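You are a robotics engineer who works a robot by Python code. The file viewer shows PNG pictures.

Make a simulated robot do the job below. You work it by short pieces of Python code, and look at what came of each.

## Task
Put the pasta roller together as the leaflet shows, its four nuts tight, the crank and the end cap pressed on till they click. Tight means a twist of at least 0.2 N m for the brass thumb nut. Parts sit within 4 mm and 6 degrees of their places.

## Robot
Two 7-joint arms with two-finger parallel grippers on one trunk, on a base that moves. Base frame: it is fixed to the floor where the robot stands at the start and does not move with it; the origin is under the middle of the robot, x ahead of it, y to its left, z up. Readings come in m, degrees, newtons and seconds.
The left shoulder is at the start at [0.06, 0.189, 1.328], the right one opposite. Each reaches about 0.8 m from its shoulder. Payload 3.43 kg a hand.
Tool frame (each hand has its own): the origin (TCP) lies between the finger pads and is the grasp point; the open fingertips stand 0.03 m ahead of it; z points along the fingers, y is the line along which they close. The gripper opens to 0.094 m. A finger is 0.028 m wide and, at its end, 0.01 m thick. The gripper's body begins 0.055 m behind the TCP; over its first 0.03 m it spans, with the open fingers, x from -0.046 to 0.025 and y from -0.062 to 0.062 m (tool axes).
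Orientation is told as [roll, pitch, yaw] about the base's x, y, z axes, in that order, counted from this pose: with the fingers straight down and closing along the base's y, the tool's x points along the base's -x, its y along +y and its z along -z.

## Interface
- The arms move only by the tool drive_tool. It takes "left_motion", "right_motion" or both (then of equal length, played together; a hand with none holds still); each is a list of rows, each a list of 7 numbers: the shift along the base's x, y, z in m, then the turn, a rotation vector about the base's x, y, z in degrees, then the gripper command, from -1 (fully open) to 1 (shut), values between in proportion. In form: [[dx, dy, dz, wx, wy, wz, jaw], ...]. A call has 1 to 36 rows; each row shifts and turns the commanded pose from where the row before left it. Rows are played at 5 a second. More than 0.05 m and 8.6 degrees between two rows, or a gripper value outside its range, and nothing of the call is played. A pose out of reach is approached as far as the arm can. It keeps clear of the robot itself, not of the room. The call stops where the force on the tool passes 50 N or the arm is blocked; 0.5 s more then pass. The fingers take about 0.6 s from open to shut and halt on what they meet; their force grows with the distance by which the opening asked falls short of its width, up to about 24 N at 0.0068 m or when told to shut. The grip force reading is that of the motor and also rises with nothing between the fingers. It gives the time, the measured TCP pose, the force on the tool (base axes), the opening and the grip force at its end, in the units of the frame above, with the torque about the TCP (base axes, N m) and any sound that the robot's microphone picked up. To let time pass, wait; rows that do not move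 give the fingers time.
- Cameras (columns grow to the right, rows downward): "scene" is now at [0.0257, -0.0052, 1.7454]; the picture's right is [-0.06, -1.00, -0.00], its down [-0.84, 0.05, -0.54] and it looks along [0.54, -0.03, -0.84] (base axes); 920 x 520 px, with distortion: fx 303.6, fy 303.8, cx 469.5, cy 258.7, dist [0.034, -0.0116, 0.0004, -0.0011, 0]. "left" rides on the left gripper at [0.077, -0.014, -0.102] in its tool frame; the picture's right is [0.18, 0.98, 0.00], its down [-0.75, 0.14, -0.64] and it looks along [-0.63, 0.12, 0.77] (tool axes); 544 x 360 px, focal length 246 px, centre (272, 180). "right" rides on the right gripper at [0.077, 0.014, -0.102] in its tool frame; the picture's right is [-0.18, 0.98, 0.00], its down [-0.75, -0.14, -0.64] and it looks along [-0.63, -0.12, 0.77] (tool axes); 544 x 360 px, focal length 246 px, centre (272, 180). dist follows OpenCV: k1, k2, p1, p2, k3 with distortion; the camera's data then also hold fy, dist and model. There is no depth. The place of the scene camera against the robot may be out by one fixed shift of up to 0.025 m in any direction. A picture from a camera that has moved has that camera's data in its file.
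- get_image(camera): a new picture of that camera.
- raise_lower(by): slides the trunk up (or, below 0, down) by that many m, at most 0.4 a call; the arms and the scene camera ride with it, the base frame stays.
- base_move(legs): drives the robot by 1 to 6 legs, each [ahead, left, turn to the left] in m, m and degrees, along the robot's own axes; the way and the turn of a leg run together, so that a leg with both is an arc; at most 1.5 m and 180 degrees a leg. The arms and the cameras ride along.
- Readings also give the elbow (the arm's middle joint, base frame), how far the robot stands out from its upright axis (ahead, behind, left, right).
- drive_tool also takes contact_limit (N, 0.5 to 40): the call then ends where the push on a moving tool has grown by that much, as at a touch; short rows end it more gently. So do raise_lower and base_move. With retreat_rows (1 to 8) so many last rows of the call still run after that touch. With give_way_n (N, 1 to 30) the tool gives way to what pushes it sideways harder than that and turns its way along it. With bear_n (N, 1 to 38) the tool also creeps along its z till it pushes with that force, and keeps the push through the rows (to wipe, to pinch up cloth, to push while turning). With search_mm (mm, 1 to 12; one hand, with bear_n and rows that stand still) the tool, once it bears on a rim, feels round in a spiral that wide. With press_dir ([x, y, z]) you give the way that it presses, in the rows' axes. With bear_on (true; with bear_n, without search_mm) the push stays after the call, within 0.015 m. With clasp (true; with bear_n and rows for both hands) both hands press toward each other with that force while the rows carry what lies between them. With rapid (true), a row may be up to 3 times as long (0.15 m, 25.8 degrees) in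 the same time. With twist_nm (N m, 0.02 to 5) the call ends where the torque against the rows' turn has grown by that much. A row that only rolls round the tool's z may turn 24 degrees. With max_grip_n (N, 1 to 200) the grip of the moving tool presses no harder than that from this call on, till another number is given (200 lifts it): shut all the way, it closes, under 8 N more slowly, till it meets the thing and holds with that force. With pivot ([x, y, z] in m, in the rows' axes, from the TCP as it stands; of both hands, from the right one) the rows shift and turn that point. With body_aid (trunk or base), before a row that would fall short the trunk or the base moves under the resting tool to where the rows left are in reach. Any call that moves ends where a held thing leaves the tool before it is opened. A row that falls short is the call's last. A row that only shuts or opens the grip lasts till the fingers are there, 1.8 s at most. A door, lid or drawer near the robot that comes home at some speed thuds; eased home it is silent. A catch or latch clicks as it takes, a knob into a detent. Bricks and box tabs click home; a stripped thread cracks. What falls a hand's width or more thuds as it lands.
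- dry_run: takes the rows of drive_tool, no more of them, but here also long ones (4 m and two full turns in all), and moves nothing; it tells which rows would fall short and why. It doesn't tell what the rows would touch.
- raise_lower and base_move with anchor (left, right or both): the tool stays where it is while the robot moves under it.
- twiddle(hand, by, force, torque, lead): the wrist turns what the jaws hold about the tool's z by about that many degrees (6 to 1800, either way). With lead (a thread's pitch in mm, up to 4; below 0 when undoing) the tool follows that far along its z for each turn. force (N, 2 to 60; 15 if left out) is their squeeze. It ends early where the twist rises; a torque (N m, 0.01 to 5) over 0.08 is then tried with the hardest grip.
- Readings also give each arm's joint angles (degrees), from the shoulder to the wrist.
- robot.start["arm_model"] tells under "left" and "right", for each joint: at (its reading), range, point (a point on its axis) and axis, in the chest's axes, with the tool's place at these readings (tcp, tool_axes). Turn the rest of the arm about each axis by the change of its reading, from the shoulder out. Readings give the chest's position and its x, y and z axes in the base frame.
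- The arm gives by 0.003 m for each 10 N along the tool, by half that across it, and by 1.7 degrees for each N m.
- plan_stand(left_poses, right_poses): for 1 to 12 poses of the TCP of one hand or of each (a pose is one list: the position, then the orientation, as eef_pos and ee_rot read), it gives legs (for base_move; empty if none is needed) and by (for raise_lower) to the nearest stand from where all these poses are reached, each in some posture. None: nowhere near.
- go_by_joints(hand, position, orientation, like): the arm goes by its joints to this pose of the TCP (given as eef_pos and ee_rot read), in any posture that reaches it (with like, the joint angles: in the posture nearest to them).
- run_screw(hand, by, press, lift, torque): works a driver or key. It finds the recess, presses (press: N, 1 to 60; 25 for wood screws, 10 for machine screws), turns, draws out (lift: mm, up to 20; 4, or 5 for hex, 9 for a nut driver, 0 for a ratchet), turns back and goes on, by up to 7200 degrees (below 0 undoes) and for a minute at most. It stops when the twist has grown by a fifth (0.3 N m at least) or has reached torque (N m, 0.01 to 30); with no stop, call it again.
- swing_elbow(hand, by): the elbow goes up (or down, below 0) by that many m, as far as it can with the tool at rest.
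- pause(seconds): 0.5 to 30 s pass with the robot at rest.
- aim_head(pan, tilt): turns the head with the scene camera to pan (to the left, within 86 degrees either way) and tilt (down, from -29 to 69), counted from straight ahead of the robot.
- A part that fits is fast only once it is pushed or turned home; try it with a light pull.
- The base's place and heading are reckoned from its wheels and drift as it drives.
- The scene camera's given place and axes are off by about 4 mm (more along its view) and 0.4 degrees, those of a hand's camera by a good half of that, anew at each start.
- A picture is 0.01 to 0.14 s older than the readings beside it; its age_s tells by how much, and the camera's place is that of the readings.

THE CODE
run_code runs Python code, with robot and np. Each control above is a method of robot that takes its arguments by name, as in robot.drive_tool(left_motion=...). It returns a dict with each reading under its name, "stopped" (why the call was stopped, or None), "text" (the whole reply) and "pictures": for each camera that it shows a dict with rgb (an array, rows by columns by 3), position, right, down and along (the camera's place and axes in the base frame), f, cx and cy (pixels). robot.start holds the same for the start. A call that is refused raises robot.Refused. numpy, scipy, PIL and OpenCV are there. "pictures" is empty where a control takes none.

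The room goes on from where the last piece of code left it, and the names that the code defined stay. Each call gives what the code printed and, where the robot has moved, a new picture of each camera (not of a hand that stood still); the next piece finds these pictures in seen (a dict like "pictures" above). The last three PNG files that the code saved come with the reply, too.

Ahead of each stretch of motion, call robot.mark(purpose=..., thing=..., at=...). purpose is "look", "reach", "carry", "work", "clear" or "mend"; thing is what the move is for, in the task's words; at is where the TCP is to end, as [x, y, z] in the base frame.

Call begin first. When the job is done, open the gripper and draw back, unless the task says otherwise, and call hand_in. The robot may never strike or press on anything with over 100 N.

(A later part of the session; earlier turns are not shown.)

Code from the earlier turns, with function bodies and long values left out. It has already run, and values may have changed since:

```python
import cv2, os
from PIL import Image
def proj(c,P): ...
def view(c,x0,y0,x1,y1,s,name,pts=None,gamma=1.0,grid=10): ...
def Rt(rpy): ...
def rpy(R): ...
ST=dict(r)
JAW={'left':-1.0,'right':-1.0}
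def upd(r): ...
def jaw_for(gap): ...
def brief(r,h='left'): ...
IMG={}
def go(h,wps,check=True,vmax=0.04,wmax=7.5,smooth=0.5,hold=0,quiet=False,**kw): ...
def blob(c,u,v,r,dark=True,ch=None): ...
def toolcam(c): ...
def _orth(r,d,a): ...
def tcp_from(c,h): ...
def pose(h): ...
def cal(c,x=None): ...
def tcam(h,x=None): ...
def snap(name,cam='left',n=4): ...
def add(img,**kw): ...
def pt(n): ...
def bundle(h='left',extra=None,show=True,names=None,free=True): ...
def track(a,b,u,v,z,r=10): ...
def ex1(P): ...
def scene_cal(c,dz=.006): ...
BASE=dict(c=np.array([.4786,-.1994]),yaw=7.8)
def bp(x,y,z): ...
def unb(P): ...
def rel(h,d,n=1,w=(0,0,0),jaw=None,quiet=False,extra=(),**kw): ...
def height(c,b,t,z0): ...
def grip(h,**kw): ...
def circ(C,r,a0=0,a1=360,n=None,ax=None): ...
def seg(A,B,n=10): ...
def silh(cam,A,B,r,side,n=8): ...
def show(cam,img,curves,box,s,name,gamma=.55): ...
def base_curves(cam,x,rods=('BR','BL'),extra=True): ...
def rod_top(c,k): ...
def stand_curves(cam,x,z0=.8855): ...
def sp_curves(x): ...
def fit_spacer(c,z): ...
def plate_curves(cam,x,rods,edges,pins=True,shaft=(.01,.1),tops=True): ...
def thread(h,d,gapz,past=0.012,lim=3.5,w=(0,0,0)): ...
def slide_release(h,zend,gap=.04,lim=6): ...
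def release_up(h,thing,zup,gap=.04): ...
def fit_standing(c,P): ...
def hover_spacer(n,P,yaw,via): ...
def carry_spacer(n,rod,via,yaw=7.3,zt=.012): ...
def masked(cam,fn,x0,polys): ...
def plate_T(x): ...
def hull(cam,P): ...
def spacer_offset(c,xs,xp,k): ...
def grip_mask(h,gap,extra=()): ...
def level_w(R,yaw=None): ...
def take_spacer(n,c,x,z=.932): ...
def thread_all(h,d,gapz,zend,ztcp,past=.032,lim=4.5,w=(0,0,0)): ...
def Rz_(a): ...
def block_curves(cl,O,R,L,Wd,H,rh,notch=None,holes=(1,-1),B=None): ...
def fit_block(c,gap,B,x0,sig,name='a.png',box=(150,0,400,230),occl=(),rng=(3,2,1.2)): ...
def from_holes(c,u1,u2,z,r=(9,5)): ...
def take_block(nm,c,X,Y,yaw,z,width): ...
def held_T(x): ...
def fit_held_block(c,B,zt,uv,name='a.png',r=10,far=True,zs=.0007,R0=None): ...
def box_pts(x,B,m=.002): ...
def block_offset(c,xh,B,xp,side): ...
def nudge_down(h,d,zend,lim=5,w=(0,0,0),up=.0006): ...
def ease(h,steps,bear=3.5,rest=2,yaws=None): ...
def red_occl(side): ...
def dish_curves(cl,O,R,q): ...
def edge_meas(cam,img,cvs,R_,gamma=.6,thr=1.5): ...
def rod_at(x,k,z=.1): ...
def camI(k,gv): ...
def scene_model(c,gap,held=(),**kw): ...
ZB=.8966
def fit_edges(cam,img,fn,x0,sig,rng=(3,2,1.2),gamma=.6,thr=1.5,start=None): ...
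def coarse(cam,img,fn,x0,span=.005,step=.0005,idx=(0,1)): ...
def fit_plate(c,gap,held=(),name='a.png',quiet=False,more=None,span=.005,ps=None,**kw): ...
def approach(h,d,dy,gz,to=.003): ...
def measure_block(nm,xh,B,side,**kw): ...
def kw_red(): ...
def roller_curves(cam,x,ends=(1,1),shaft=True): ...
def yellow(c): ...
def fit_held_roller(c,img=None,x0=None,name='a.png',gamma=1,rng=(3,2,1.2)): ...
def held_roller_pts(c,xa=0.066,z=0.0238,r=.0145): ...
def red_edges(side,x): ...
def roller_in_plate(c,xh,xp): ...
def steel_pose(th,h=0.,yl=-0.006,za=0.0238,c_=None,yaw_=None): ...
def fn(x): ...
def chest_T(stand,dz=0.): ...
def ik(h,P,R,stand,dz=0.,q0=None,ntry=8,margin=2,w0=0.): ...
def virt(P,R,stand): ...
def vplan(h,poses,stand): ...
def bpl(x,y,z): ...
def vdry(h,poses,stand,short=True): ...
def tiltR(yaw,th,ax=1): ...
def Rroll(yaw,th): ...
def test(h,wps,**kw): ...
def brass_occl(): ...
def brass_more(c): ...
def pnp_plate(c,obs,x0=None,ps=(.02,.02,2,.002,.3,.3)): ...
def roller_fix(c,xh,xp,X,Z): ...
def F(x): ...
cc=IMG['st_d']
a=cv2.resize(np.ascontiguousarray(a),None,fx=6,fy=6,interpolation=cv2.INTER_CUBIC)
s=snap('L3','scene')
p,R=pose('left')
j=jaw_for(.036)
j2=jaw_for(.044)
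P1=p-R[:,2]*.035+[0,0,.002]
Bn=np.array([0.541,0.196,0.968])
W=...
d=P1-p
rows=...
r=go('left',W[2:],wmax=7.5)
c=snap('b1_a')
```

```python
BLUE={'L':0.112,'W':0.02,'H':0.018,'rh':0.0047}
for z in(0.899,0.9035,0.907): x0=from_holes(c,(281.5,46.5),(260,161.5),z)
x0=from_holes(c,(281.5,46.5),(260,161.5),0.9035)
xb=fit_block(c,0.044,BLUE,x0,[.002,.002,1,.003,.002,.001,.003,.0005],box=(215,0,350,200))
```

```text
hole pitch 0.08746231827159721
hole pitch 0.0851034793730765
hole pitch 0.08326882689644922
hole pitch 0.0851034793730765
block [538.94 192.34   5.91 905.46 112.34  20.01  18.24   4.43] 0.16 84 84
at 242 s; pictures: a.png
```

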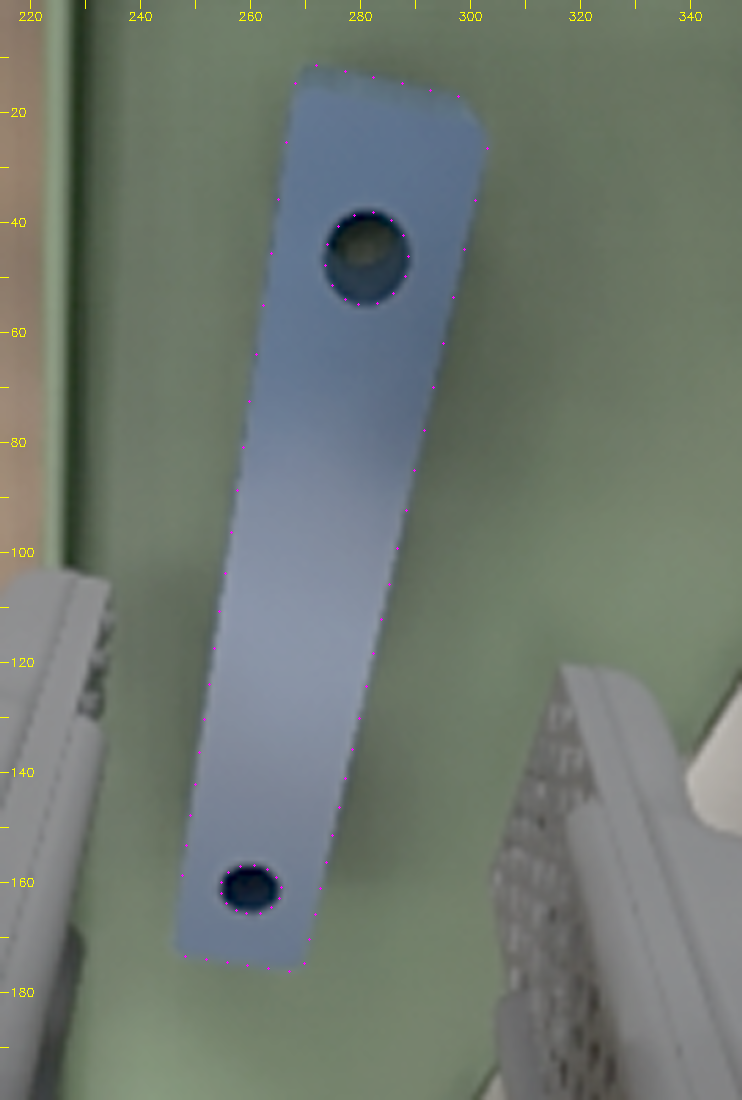

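```python
BLUE['H']=0.02;BLUE['rh']=0.0045
c,zg=take_block('b1_b',c,xb[0],xb[1],xb[2],0.9268,0.02)
Image.fromarray(c['rgb']).resize((1088,720),Image.BICUBIC).save('b.png')
zt=zg-0.9055;print(zt)
uv=proj(tcam('left'),np.array([.042,0,zt]));print(uv)
xh=fit_held_block(c,BLUE,zt,uv)
```

```text
stop: None | t 243.9 | pos [0.541, 0.191, 0.9263] rot [0.1, -0.2, 5.8] F [0.5, 0.8, 0.6] T [0.0, 0.04, -0.02] gap 0.0194 gf 24.1 q [69.9, 33.5, 64.7, 81.6, -71.0, 0.1, 78.1]
   > left joints allow a turn about the tool's z of: [340.0, -330.0]
[0.5406 0.192  0.9259] [ 0.0883 -0.2094  5.8897]
0.020601453167693906
[287.8873  67.2245]
held [ 0.73 -0.1  20.52 -0.05 -0.03  0.18  4.56] 0.2 58 58
at 244 s; pictures: scene, left, b.png, a.png
```

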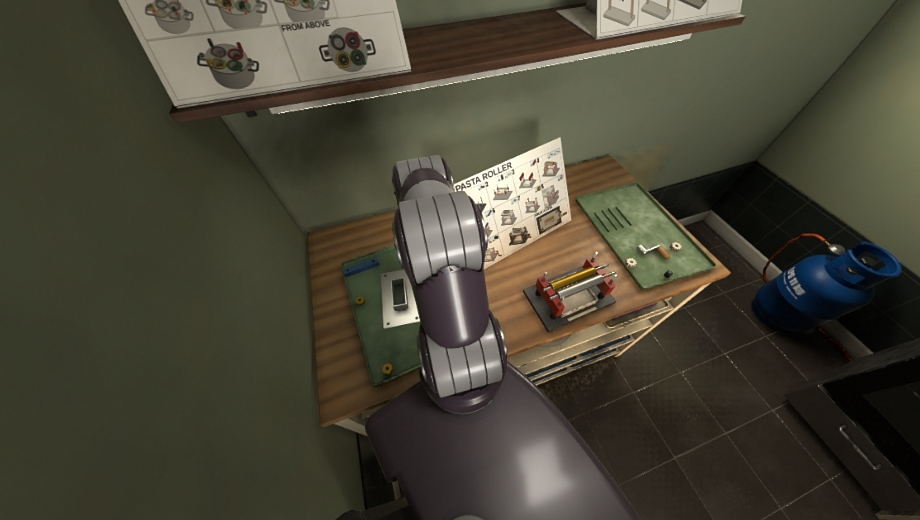

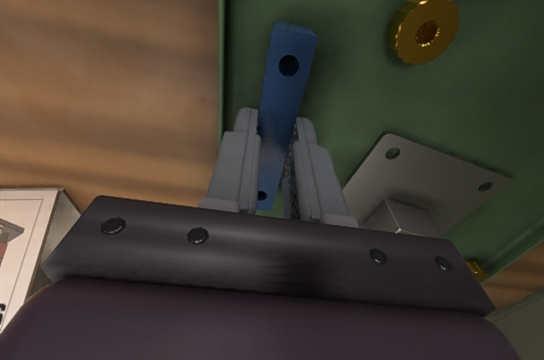

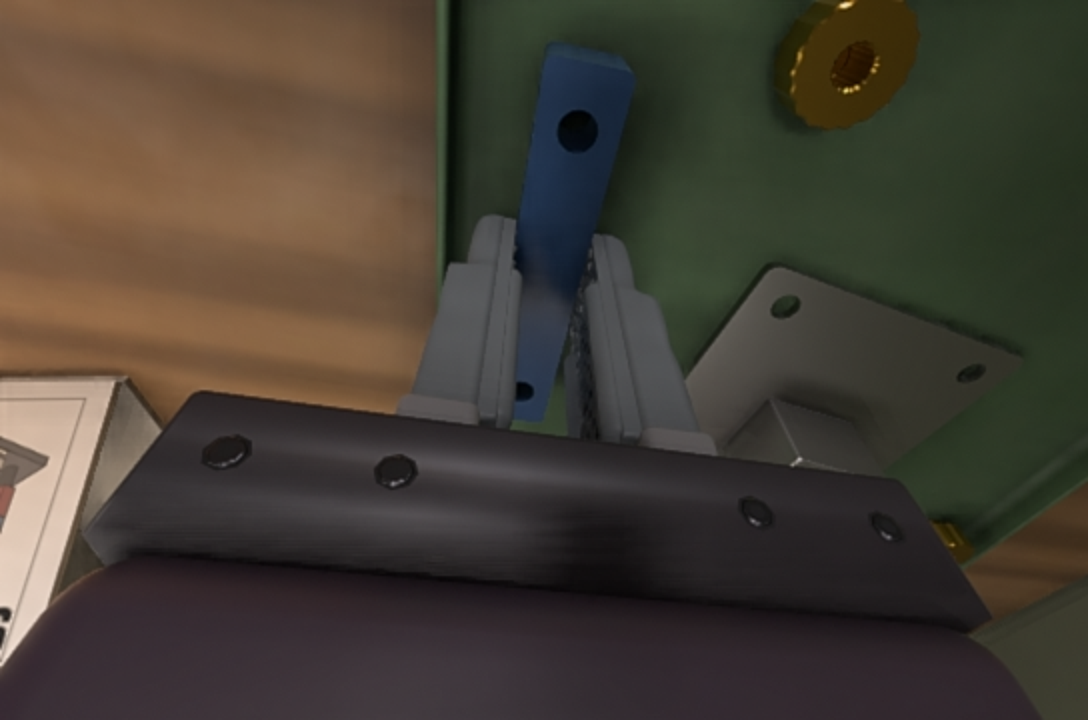

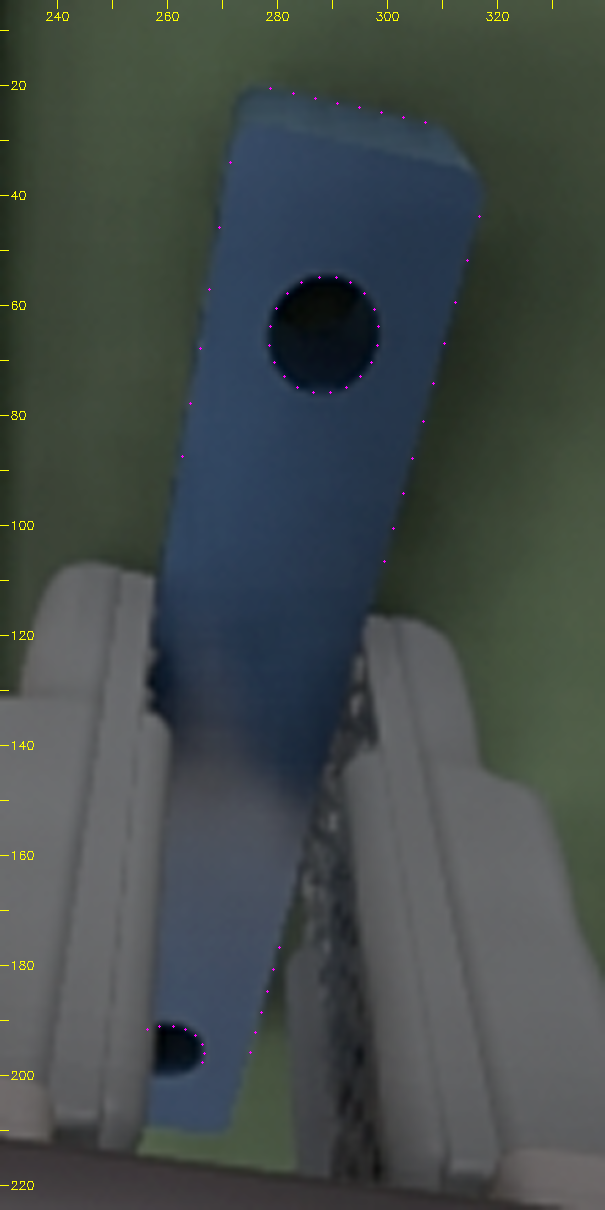

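```python
T=bp(0.0007,-.085,1.071);yaw=BASE['yaw']
robot.mark(purpose='carry',thing='blue cap',at=[float(T[0]),float(T[1]),1.0165])
p,R=pose('left')
W=[(p+[0,-.002,.04],None,None,.025),((0.535,0.10,1.06),(0,0,yaw)),((0.51,-0.06,1.088),(0,0,yaw)),((T[0],T[1]+.01,1.085),(0,0,yaw)),(T,(0,0,yaw),None,.015)]
print(test('left',W))
r=go('left',W)
c=snap('b1_c');Image.fromarray(c['rgb']).resize((1088,720),Image.BICUBIC).save('a.png');print(c['tcp'],rpy(c['R']))
```

```text
(17, 'every row is in reach')
stop: None | t 249.5 | pos [0.4862, -0.2796, 1.0725] rot [0.1, 0.2, 6.8] F [0.7, -0.4, -0.9] T [-0.02, 0.01, -0.02] gap 0.0194 gf 23.5 q [6.3, 56.1, 17.8, 55.9, 0.1, 50.2, 71.6]
   > left joints allow a turn about the tool's z of: [240.0, -100.0]
[ 0.4863 -0.2792  1.0721] [ 0.0878 -0.0841  6.867 ]
at 249 s; pictures: scene, left, a.png
```

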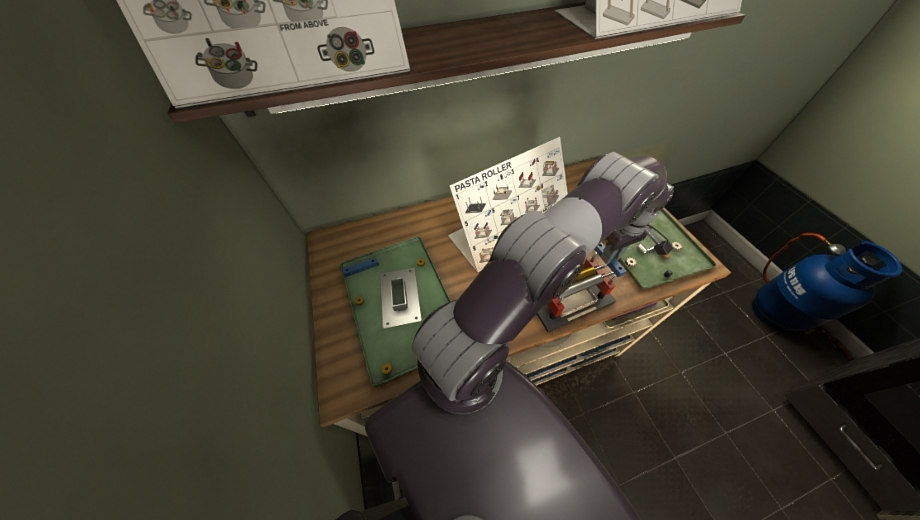

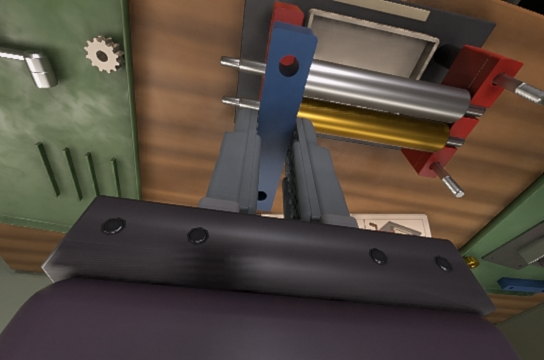

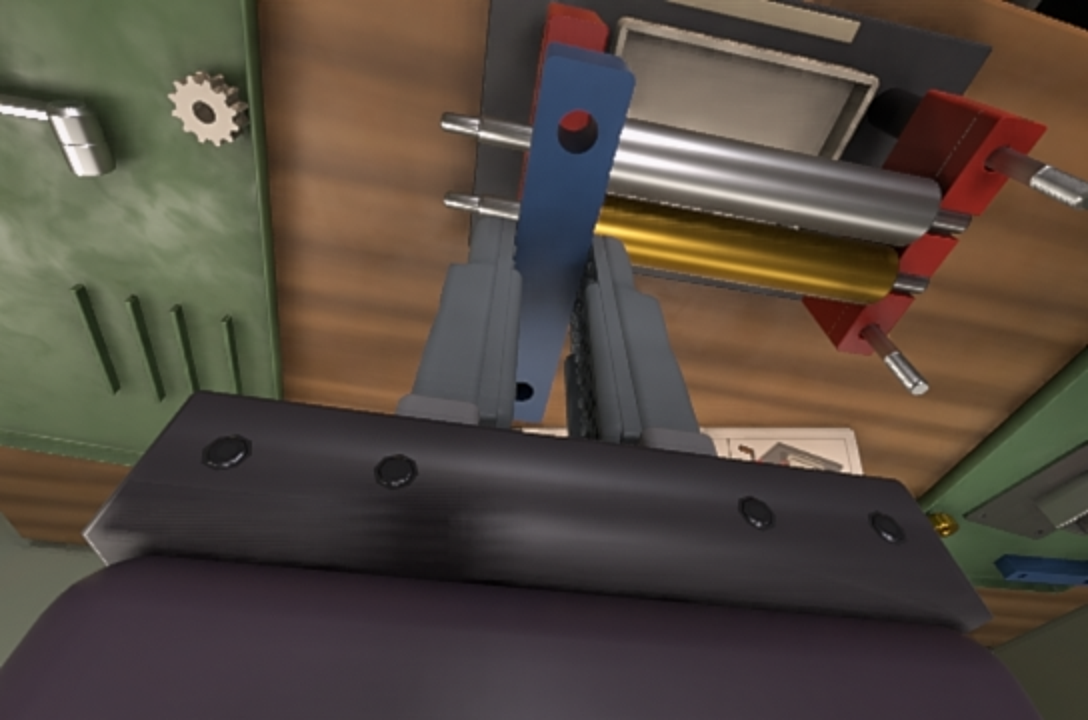

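```python
def rollers_occl(): return [[bp(X+a*.0155,b*.074,ZB+.075+d*.0155) for a in(-1,1) for b in(-1,1) for d in(-1,1)] for X in(-.015,.015)]+[[bp(X+a*.007,b,ZB+.075+d*.007) for a in(-1,1) for b in(-.13,.1) for d in(-1,1)] for X in(-.015,.015)]
def kw_roll():
    k=kw_red();k['occl']=k['occl']+rollers_occl();return k
def stud_check(c,xp,name='c.png'):
    O,R=plate_T(xp);W=lambda p:O+np.array(p,float)@R.T;cv=[]
    for s in(1,-1):
        for z in(.0345,.0795):
            cv+=[W(seg([-.056,s*.085+b*.01,z],[.056,s*.085+b*.01,z],20)) for b in(1,-1)]+[W(seg([a*.056,s*.075,z],[a*.056,s*.095,z],6)) for a in(1,-1)]
    show(c,c['rgb'],cv,(200,0,544,220),4.4,name,gamma=.7)
xh=fit_held_block(c,BLUE,xh[2],uv,name=None)
xp=fit_plate(c,.02,[box_pts(xh,BLUE)],name='b.png',**kw_roll());d,dy,gz=block_offset(c,xh,BLUE,xp,'R');stud_check(c,xp)
```

```text
held [ 0.61 -0.25 20.4   0.03  0.1   0.33  4.57] 0.19 57 58
plate [ 475.   -194.22    7.33  896.7    -0.1    -0.19] 0.16 50 52
offsets [-0.1822  0.5962] [-0.3216  1.739 ] dyaw 0.79 gaps [0.0127 0.0124] lean [ 0.02 -0.05]
at 249 s; pictures: b.png, c.png
```

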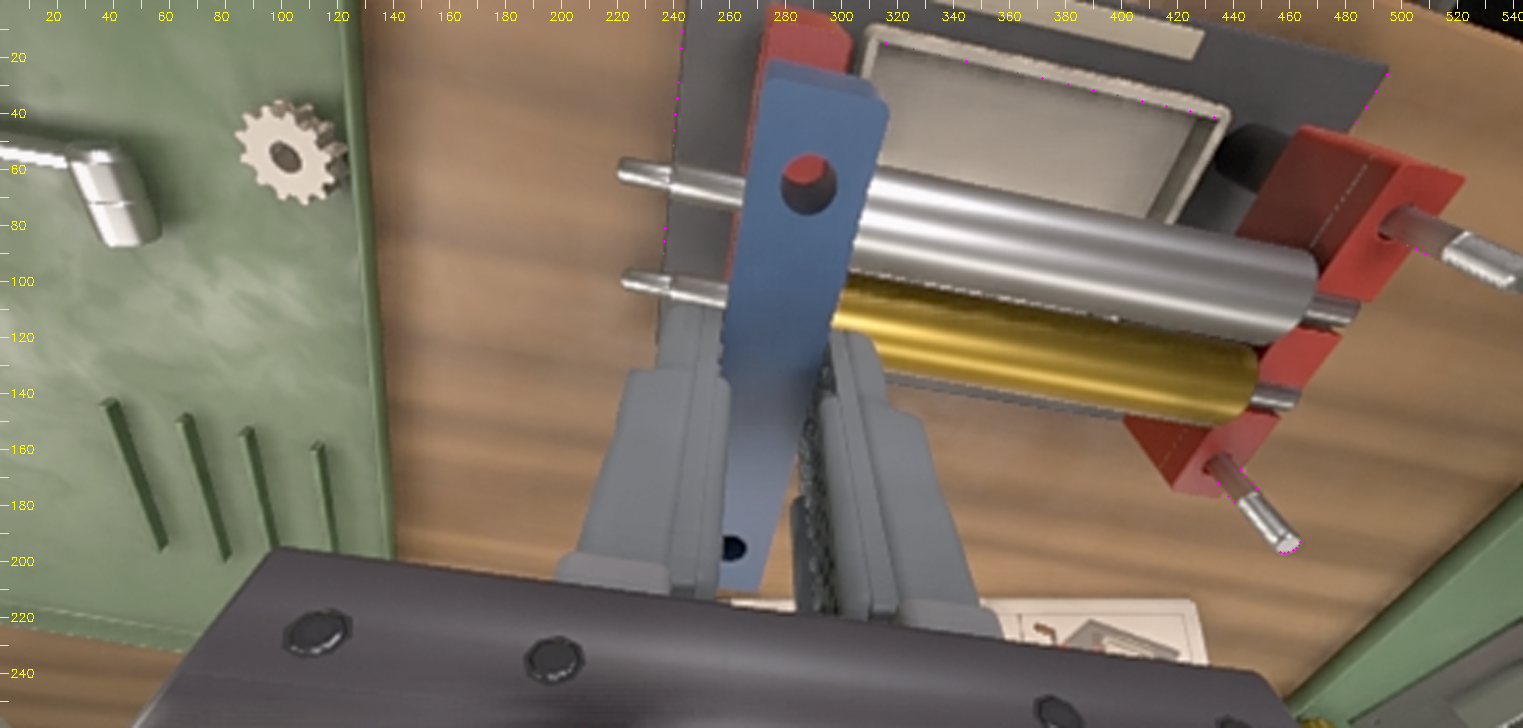

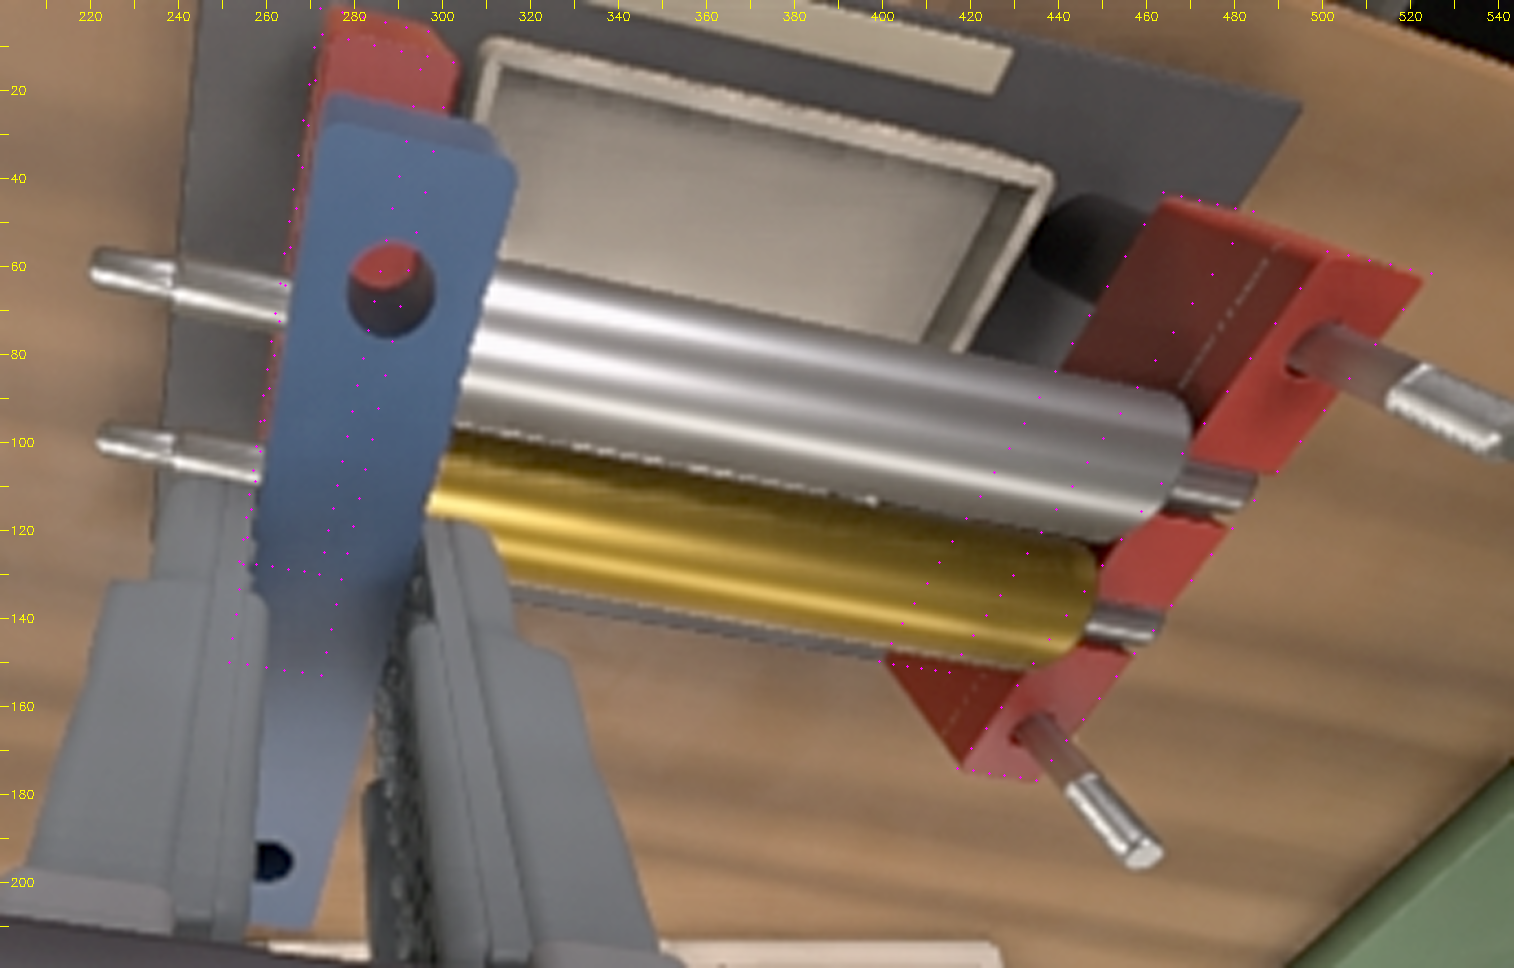

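```python
approach('left',d,dy*.9,gz,to=.003)
c,xp,(d,dy,gz)=measure_block('b1_d',xh,BLUE,'R',**kw_roll());print(c['tcp'])
```

```text
plate [ 475.48 -193.59    7.32  896.5    -0.07   -0.18] 0.2 51 52
offsets [-0.0877  0.0388] [-0.0737 -0.0667] dyaw -0.07 gaps [0.0028 0.0022] lean [0.2  0.29]
[ 0.4868 -0.2772  1.0619]
at 250 s; pictures: scene, left, b.png
```

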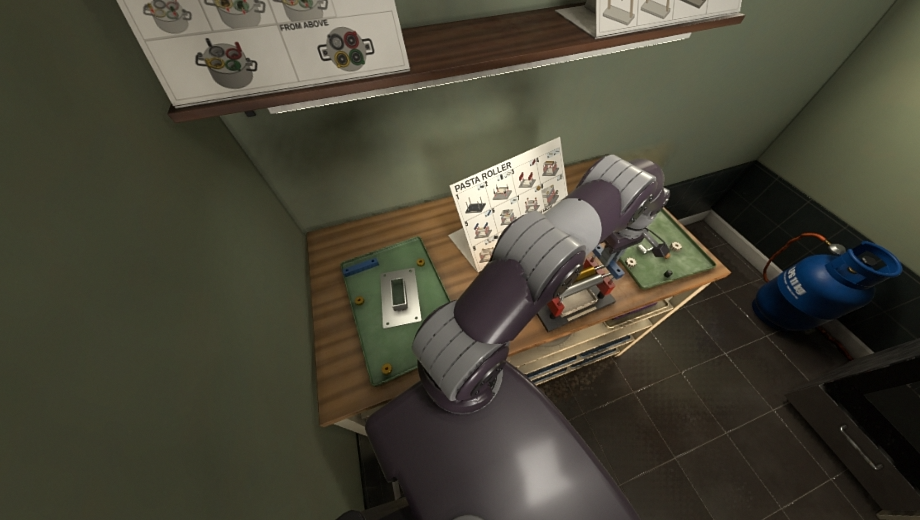

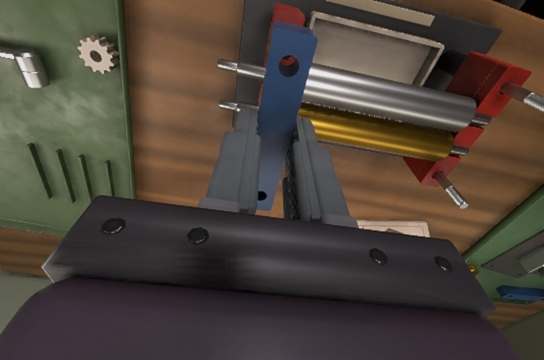

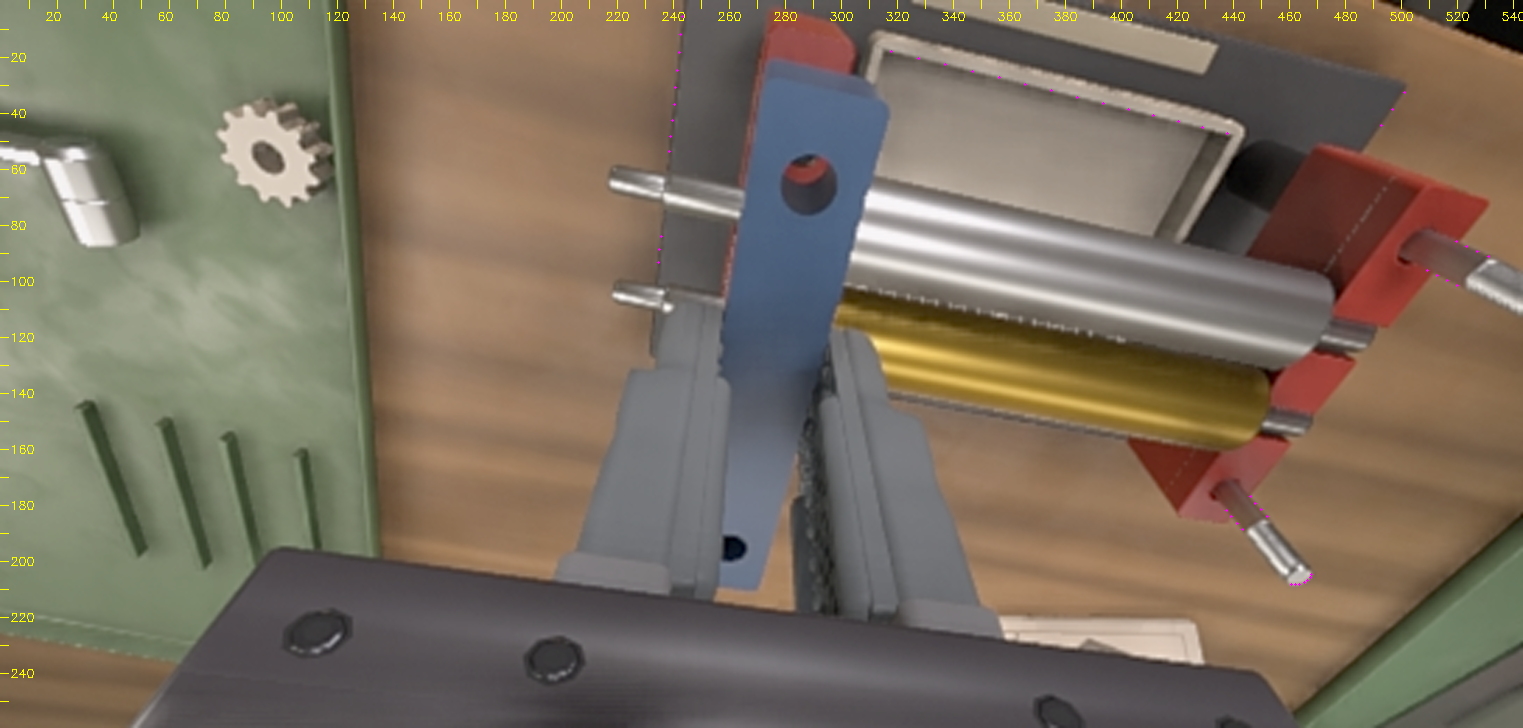

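```python
BASE['c']=np.array([.4752,-.1939]);BASE['yaw']=7.3
def slide_down(h,d,dist,lim=4.5,first=.0035,nfirst=8,step=.005):
    j=JAW[h];rows=[[d[0],d[1],-first,0,0,0,j]]+[[0,0,-first,0,0,0,j]]*(nfirst-1);rest=dist-first*nfirst
    if rest>0: n=int(np.ceil(rest/step));rows+=[[0,0,-rest/n,0,0,0,j]]*n
    r=upd(robot.drive_tool(**{h+'_motion':[[float(v) for v in q] for q in rows]},contact_limit=lim));brief(r,h);return r
r=slide_down('left',d,1.0619-1.0165+.003)
c,xp,(d,dy,gz)=measure_block('b1_e',xh,BLUE,'R',**kw_roll());print(c['tcp'])
```

```text
stop: stopped in row 13 (left hand): the force on the tool changed by as much as was asked; the commanded pose now lies on the row's line, as far along as the tool got | t 253.4 | pos [0.4864, -0.278, 1.0176] rot [-0.1, 0.2, 7.6] F [0.3, 0.4, -0.1] T [0.0, -0.07, 0.01] gap 0.0194 gf 23.8 q [6.5, 63.0, 18.5, 52.4, 0.4, 46.0, 72.0]
   > left joints allow a turn about the tool's z of: [240.0, -100.0]
   > stopped in row 13 (left hand): the force on the tool changed by as much as was asked; the commanded pose now lies on the row's line, as far along as the tool got
plate [ 475.13 -194.12    7.13  897.32   -0.06   -0.12] 0.36 40 44
offsets [-0.436   1.1937] [-0.4055  0.9538] dyaw -0.16 gaps [-0.041  -0.0414] lean [0.13 0.19]
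[ 0.4865 -0.279   1.0189]
at 253 s; pictures: scene, left, b.png
```

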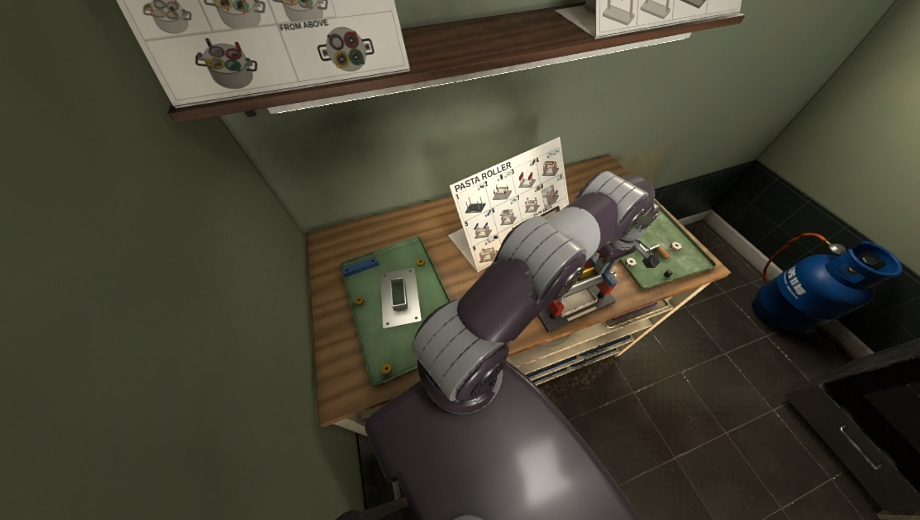

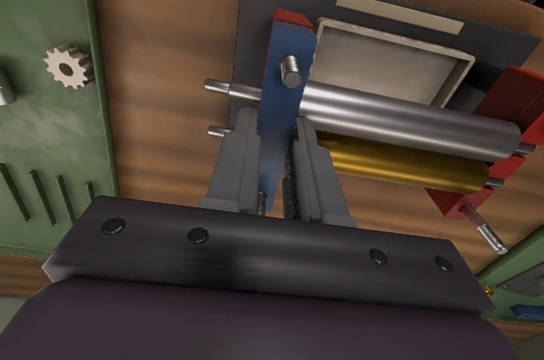

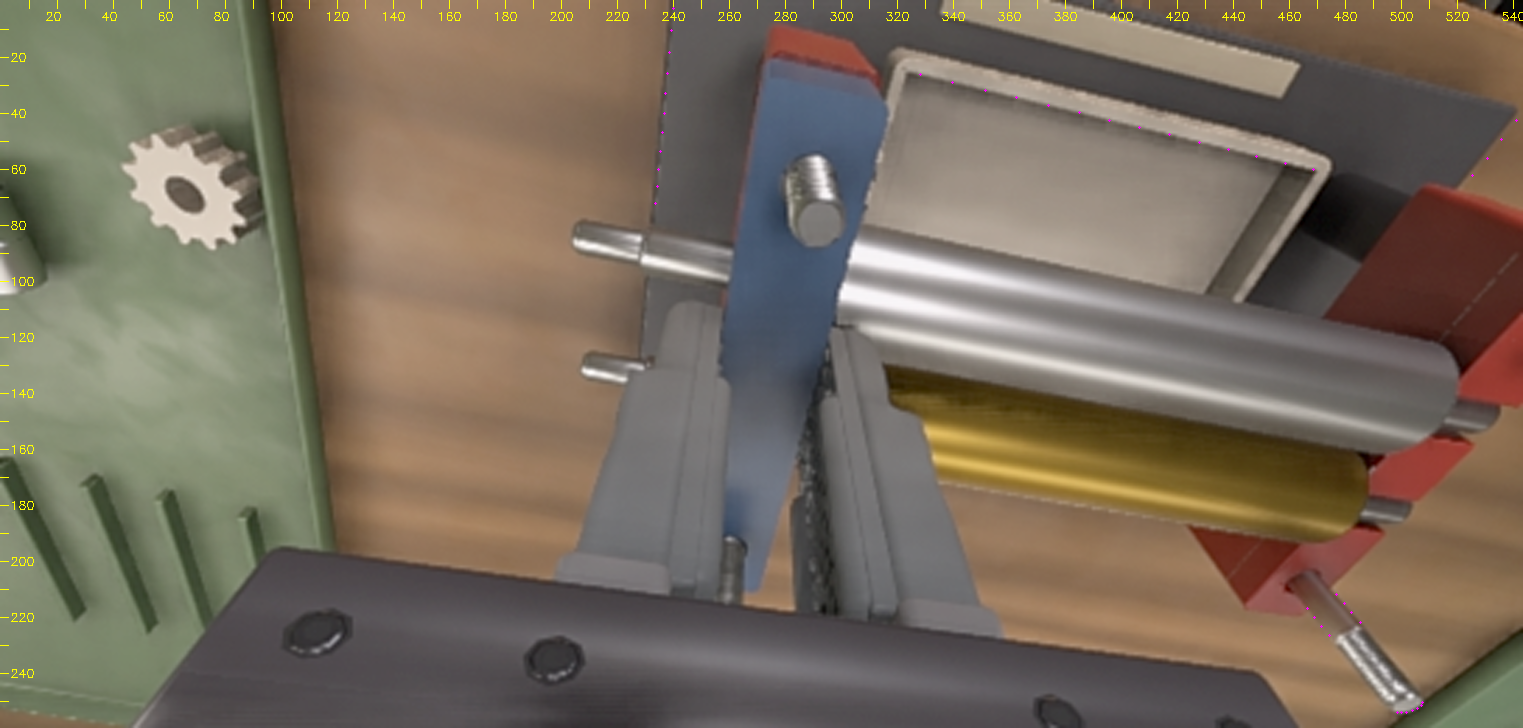

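```python
release_up('left','blue cap',1.068,gap=.036)
c=snap('b1_f');Image.fromarray(c['rgb']).resize((1088,720),Image.BICUBIC).save('b.png')
Bf=np.array([0.7555,0.413,0.968]);j2=jaw_for(.042)
robot.mark(purpose='reach',thing='blue cap',at=[float(Bf[0]),float(Bf[1]),0.927])
W=[((0.53,-0.08,1.085),(0,0,22),j2),((0.60,0.17,1.06),(0,0,55),j2),((0.735,0.385,1.015),(0,0,96),j2),(Bf,(0,0,99.3),j2,.025)]
print(test('left',W,vmax=.045))
r=go('left',W,vmax=.045)
c=snap('b2_a');Image.fromarray(c['rgb']).resize((1088,720),Image.BICUBIC).save('a.png');print(c['tcp'],rpy(c['R']))
```

```text
stop: None | t 255.1 | pos [0.4853, -0.2778, 1.0668] rot [0.0, 0.2, 7.6] F [0.3, -0.4, -0.5] T [0.01, 0.01, -0.02] gap 0.0367 gf 0.1 q [6.4, 56.2, 18.3, 56.2, 0.3, 49.3, 72.2]
   > left joints allow a turn about the tool's z of: [240.0, -100.0]
(20, 'every row is in reach')
stop: None | t 260.4 | pos [0.7552, 0.4132, 0.9707] rot [-0.2, 0.2, 99.4] F [0.6, -0.3, 0.5] T [-0.02, -0.02, -0.01] gap 0.0415 gf 0.1 q [94.9, 74.6, 14.9, 43.1, 0.3, 47.1, 75.3]
   > left joints allow a turn about the tool's z of: [240.0, -90.0]
[0.756  0.4147 0.9714] [-0.2789  0.0297 99.2365]
at 260 s; pictures: scene, left, b.png, a.png
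```

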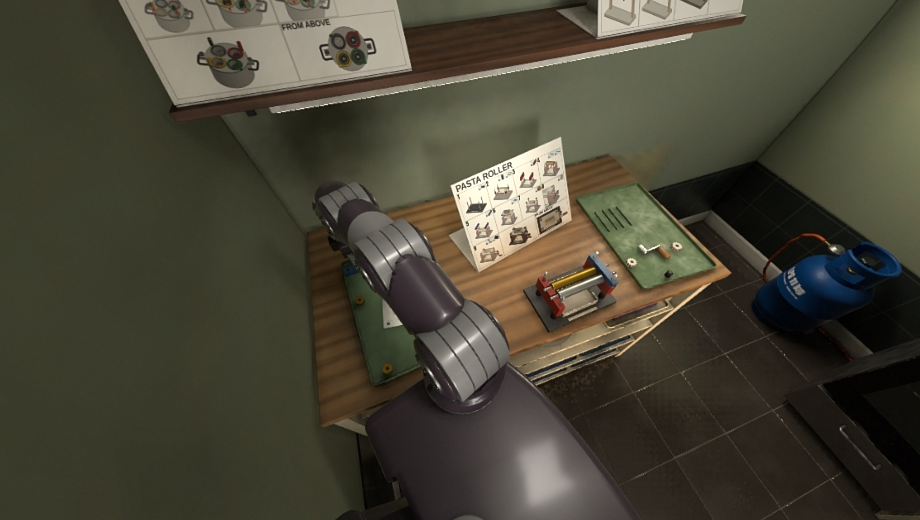

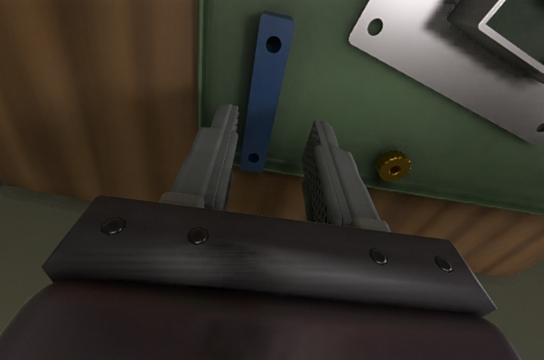

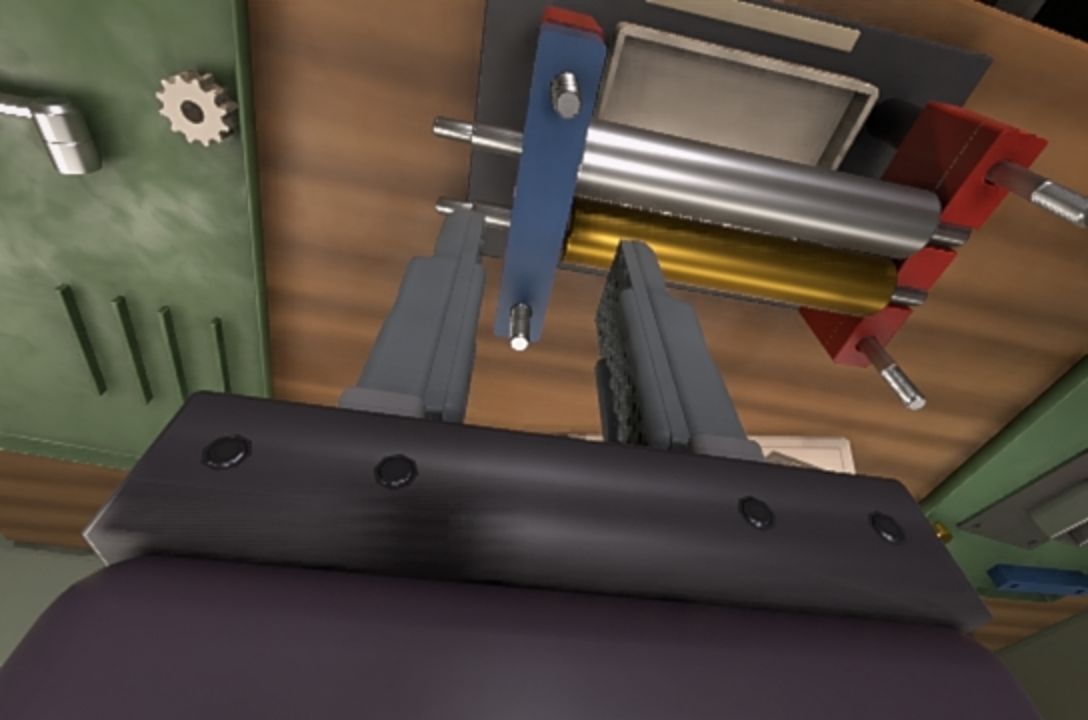

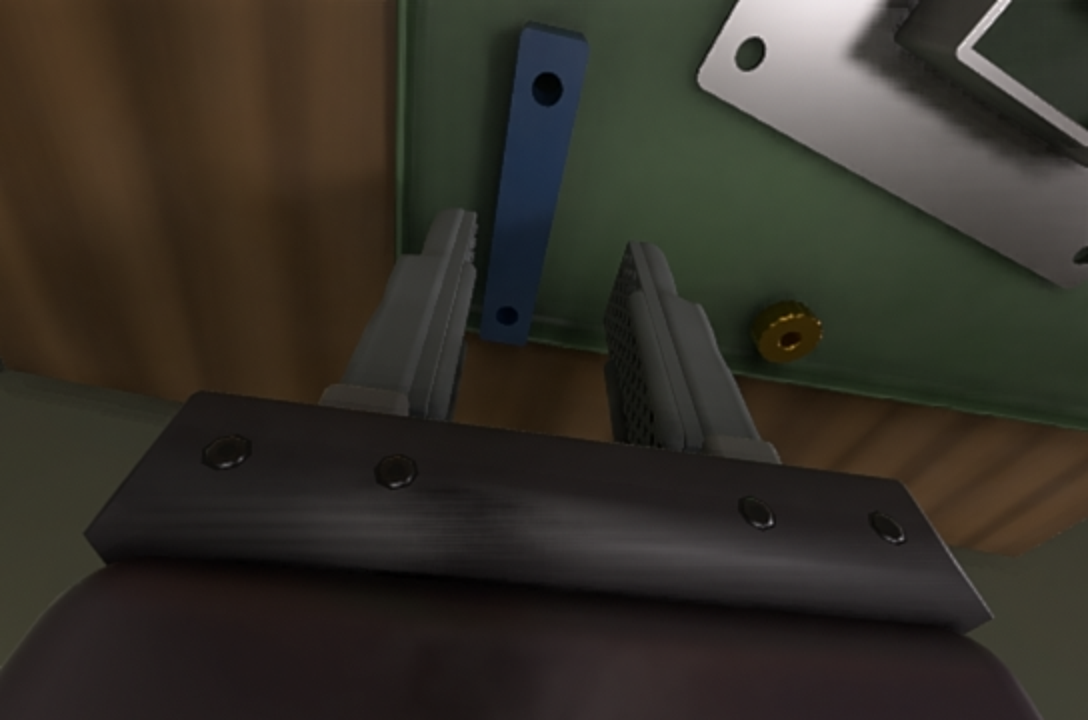

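```python
x0=from_holes(c,(273.5,44.5),(253.5,158),0.9055)
xb=fit_block(c,0.042,BLUE,x0,[.002,.002,1,.002,.0005,.0005,.0005,.0003],box=(205,0,340,200))
print(vdry('left',[((xb[0],xb[1],0.9268),Rt((0,0,xb[2])))],None), ik('left',(xb[0],xb[1],0.9268),Rt((0,0,xb[2])),ST['robot x, y, heading'],q0=ST['left_joint angles']))
```

```text
hole pitch 0.08410072246441617
block [762.97 416.59  98.77 905.7  112.04  20.11  19.93   4.47] 0.1 88 88
OK (np.float64(0.00020992448819196247), array([95.2083, 91.2859,  5.8767, 30.5695, -0.067 , 52.2502, 75.1023]))
at 260 s; pictures: scene, a.png
```

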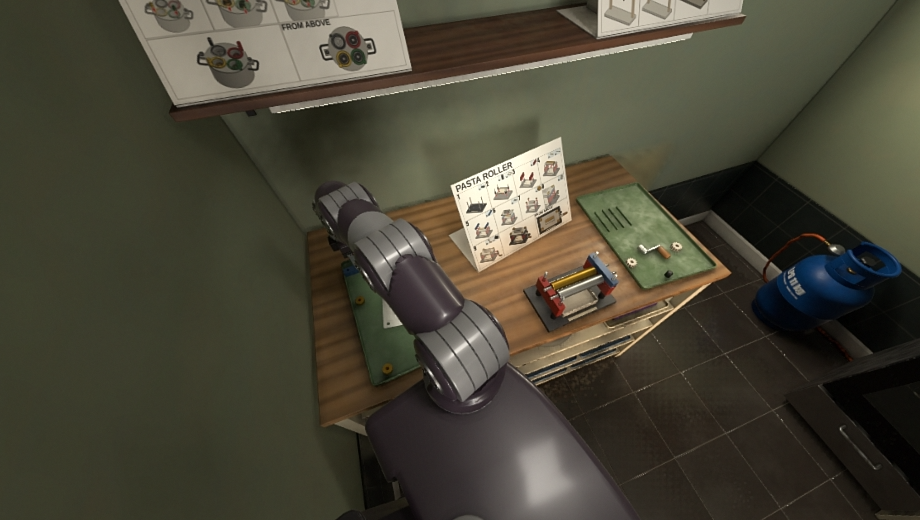

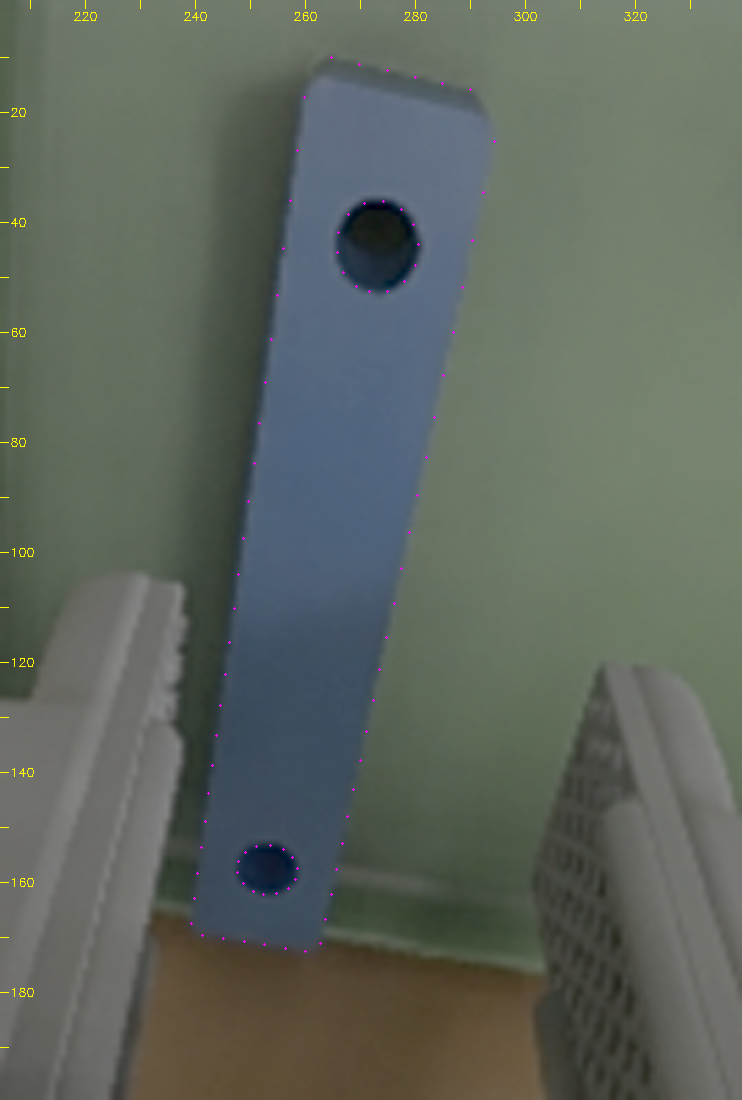

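```python
c,zg=take_block('b2_b',c,xb[0]+.0001,xb[1]-.001,xb[2],0.9272,0.02)
zt=zg-0.9056;print(zt)
uv=proj(tcam('left'),np.array([.042,0,zt]))
xh=fit_held_block(c,BLUE,zt,uv)
Image.fromarray(c['rgb']).resize((1088,720),Image.BICUBIC).save('b.png')
```

```text
stop: None | t 261.9 | pos [0.7631, 0.4115, 0.9224] rot [0.1, 0.2, 98.9] F [0.1, -0.4, 0.7] T [0.1, 0.05, 0.02] gap 0.0196 gf 23.9 q [94.6, 88.6, 8.5, 32.2, 0.3, 50.8, 75.3]
   > left joints allow a turn about the tool's z of: [240.0, -90.0]
[0.7637 0.4144 0.9252] [-0.0049  0.1889 98.9398]
0.018223070195164004
held [-1.61 -0.09 19.42 -0.04 -0.29  0.11  4.55] 0.15 58 58
at 262 s; pictures: scene, left, a.png, b.png
```

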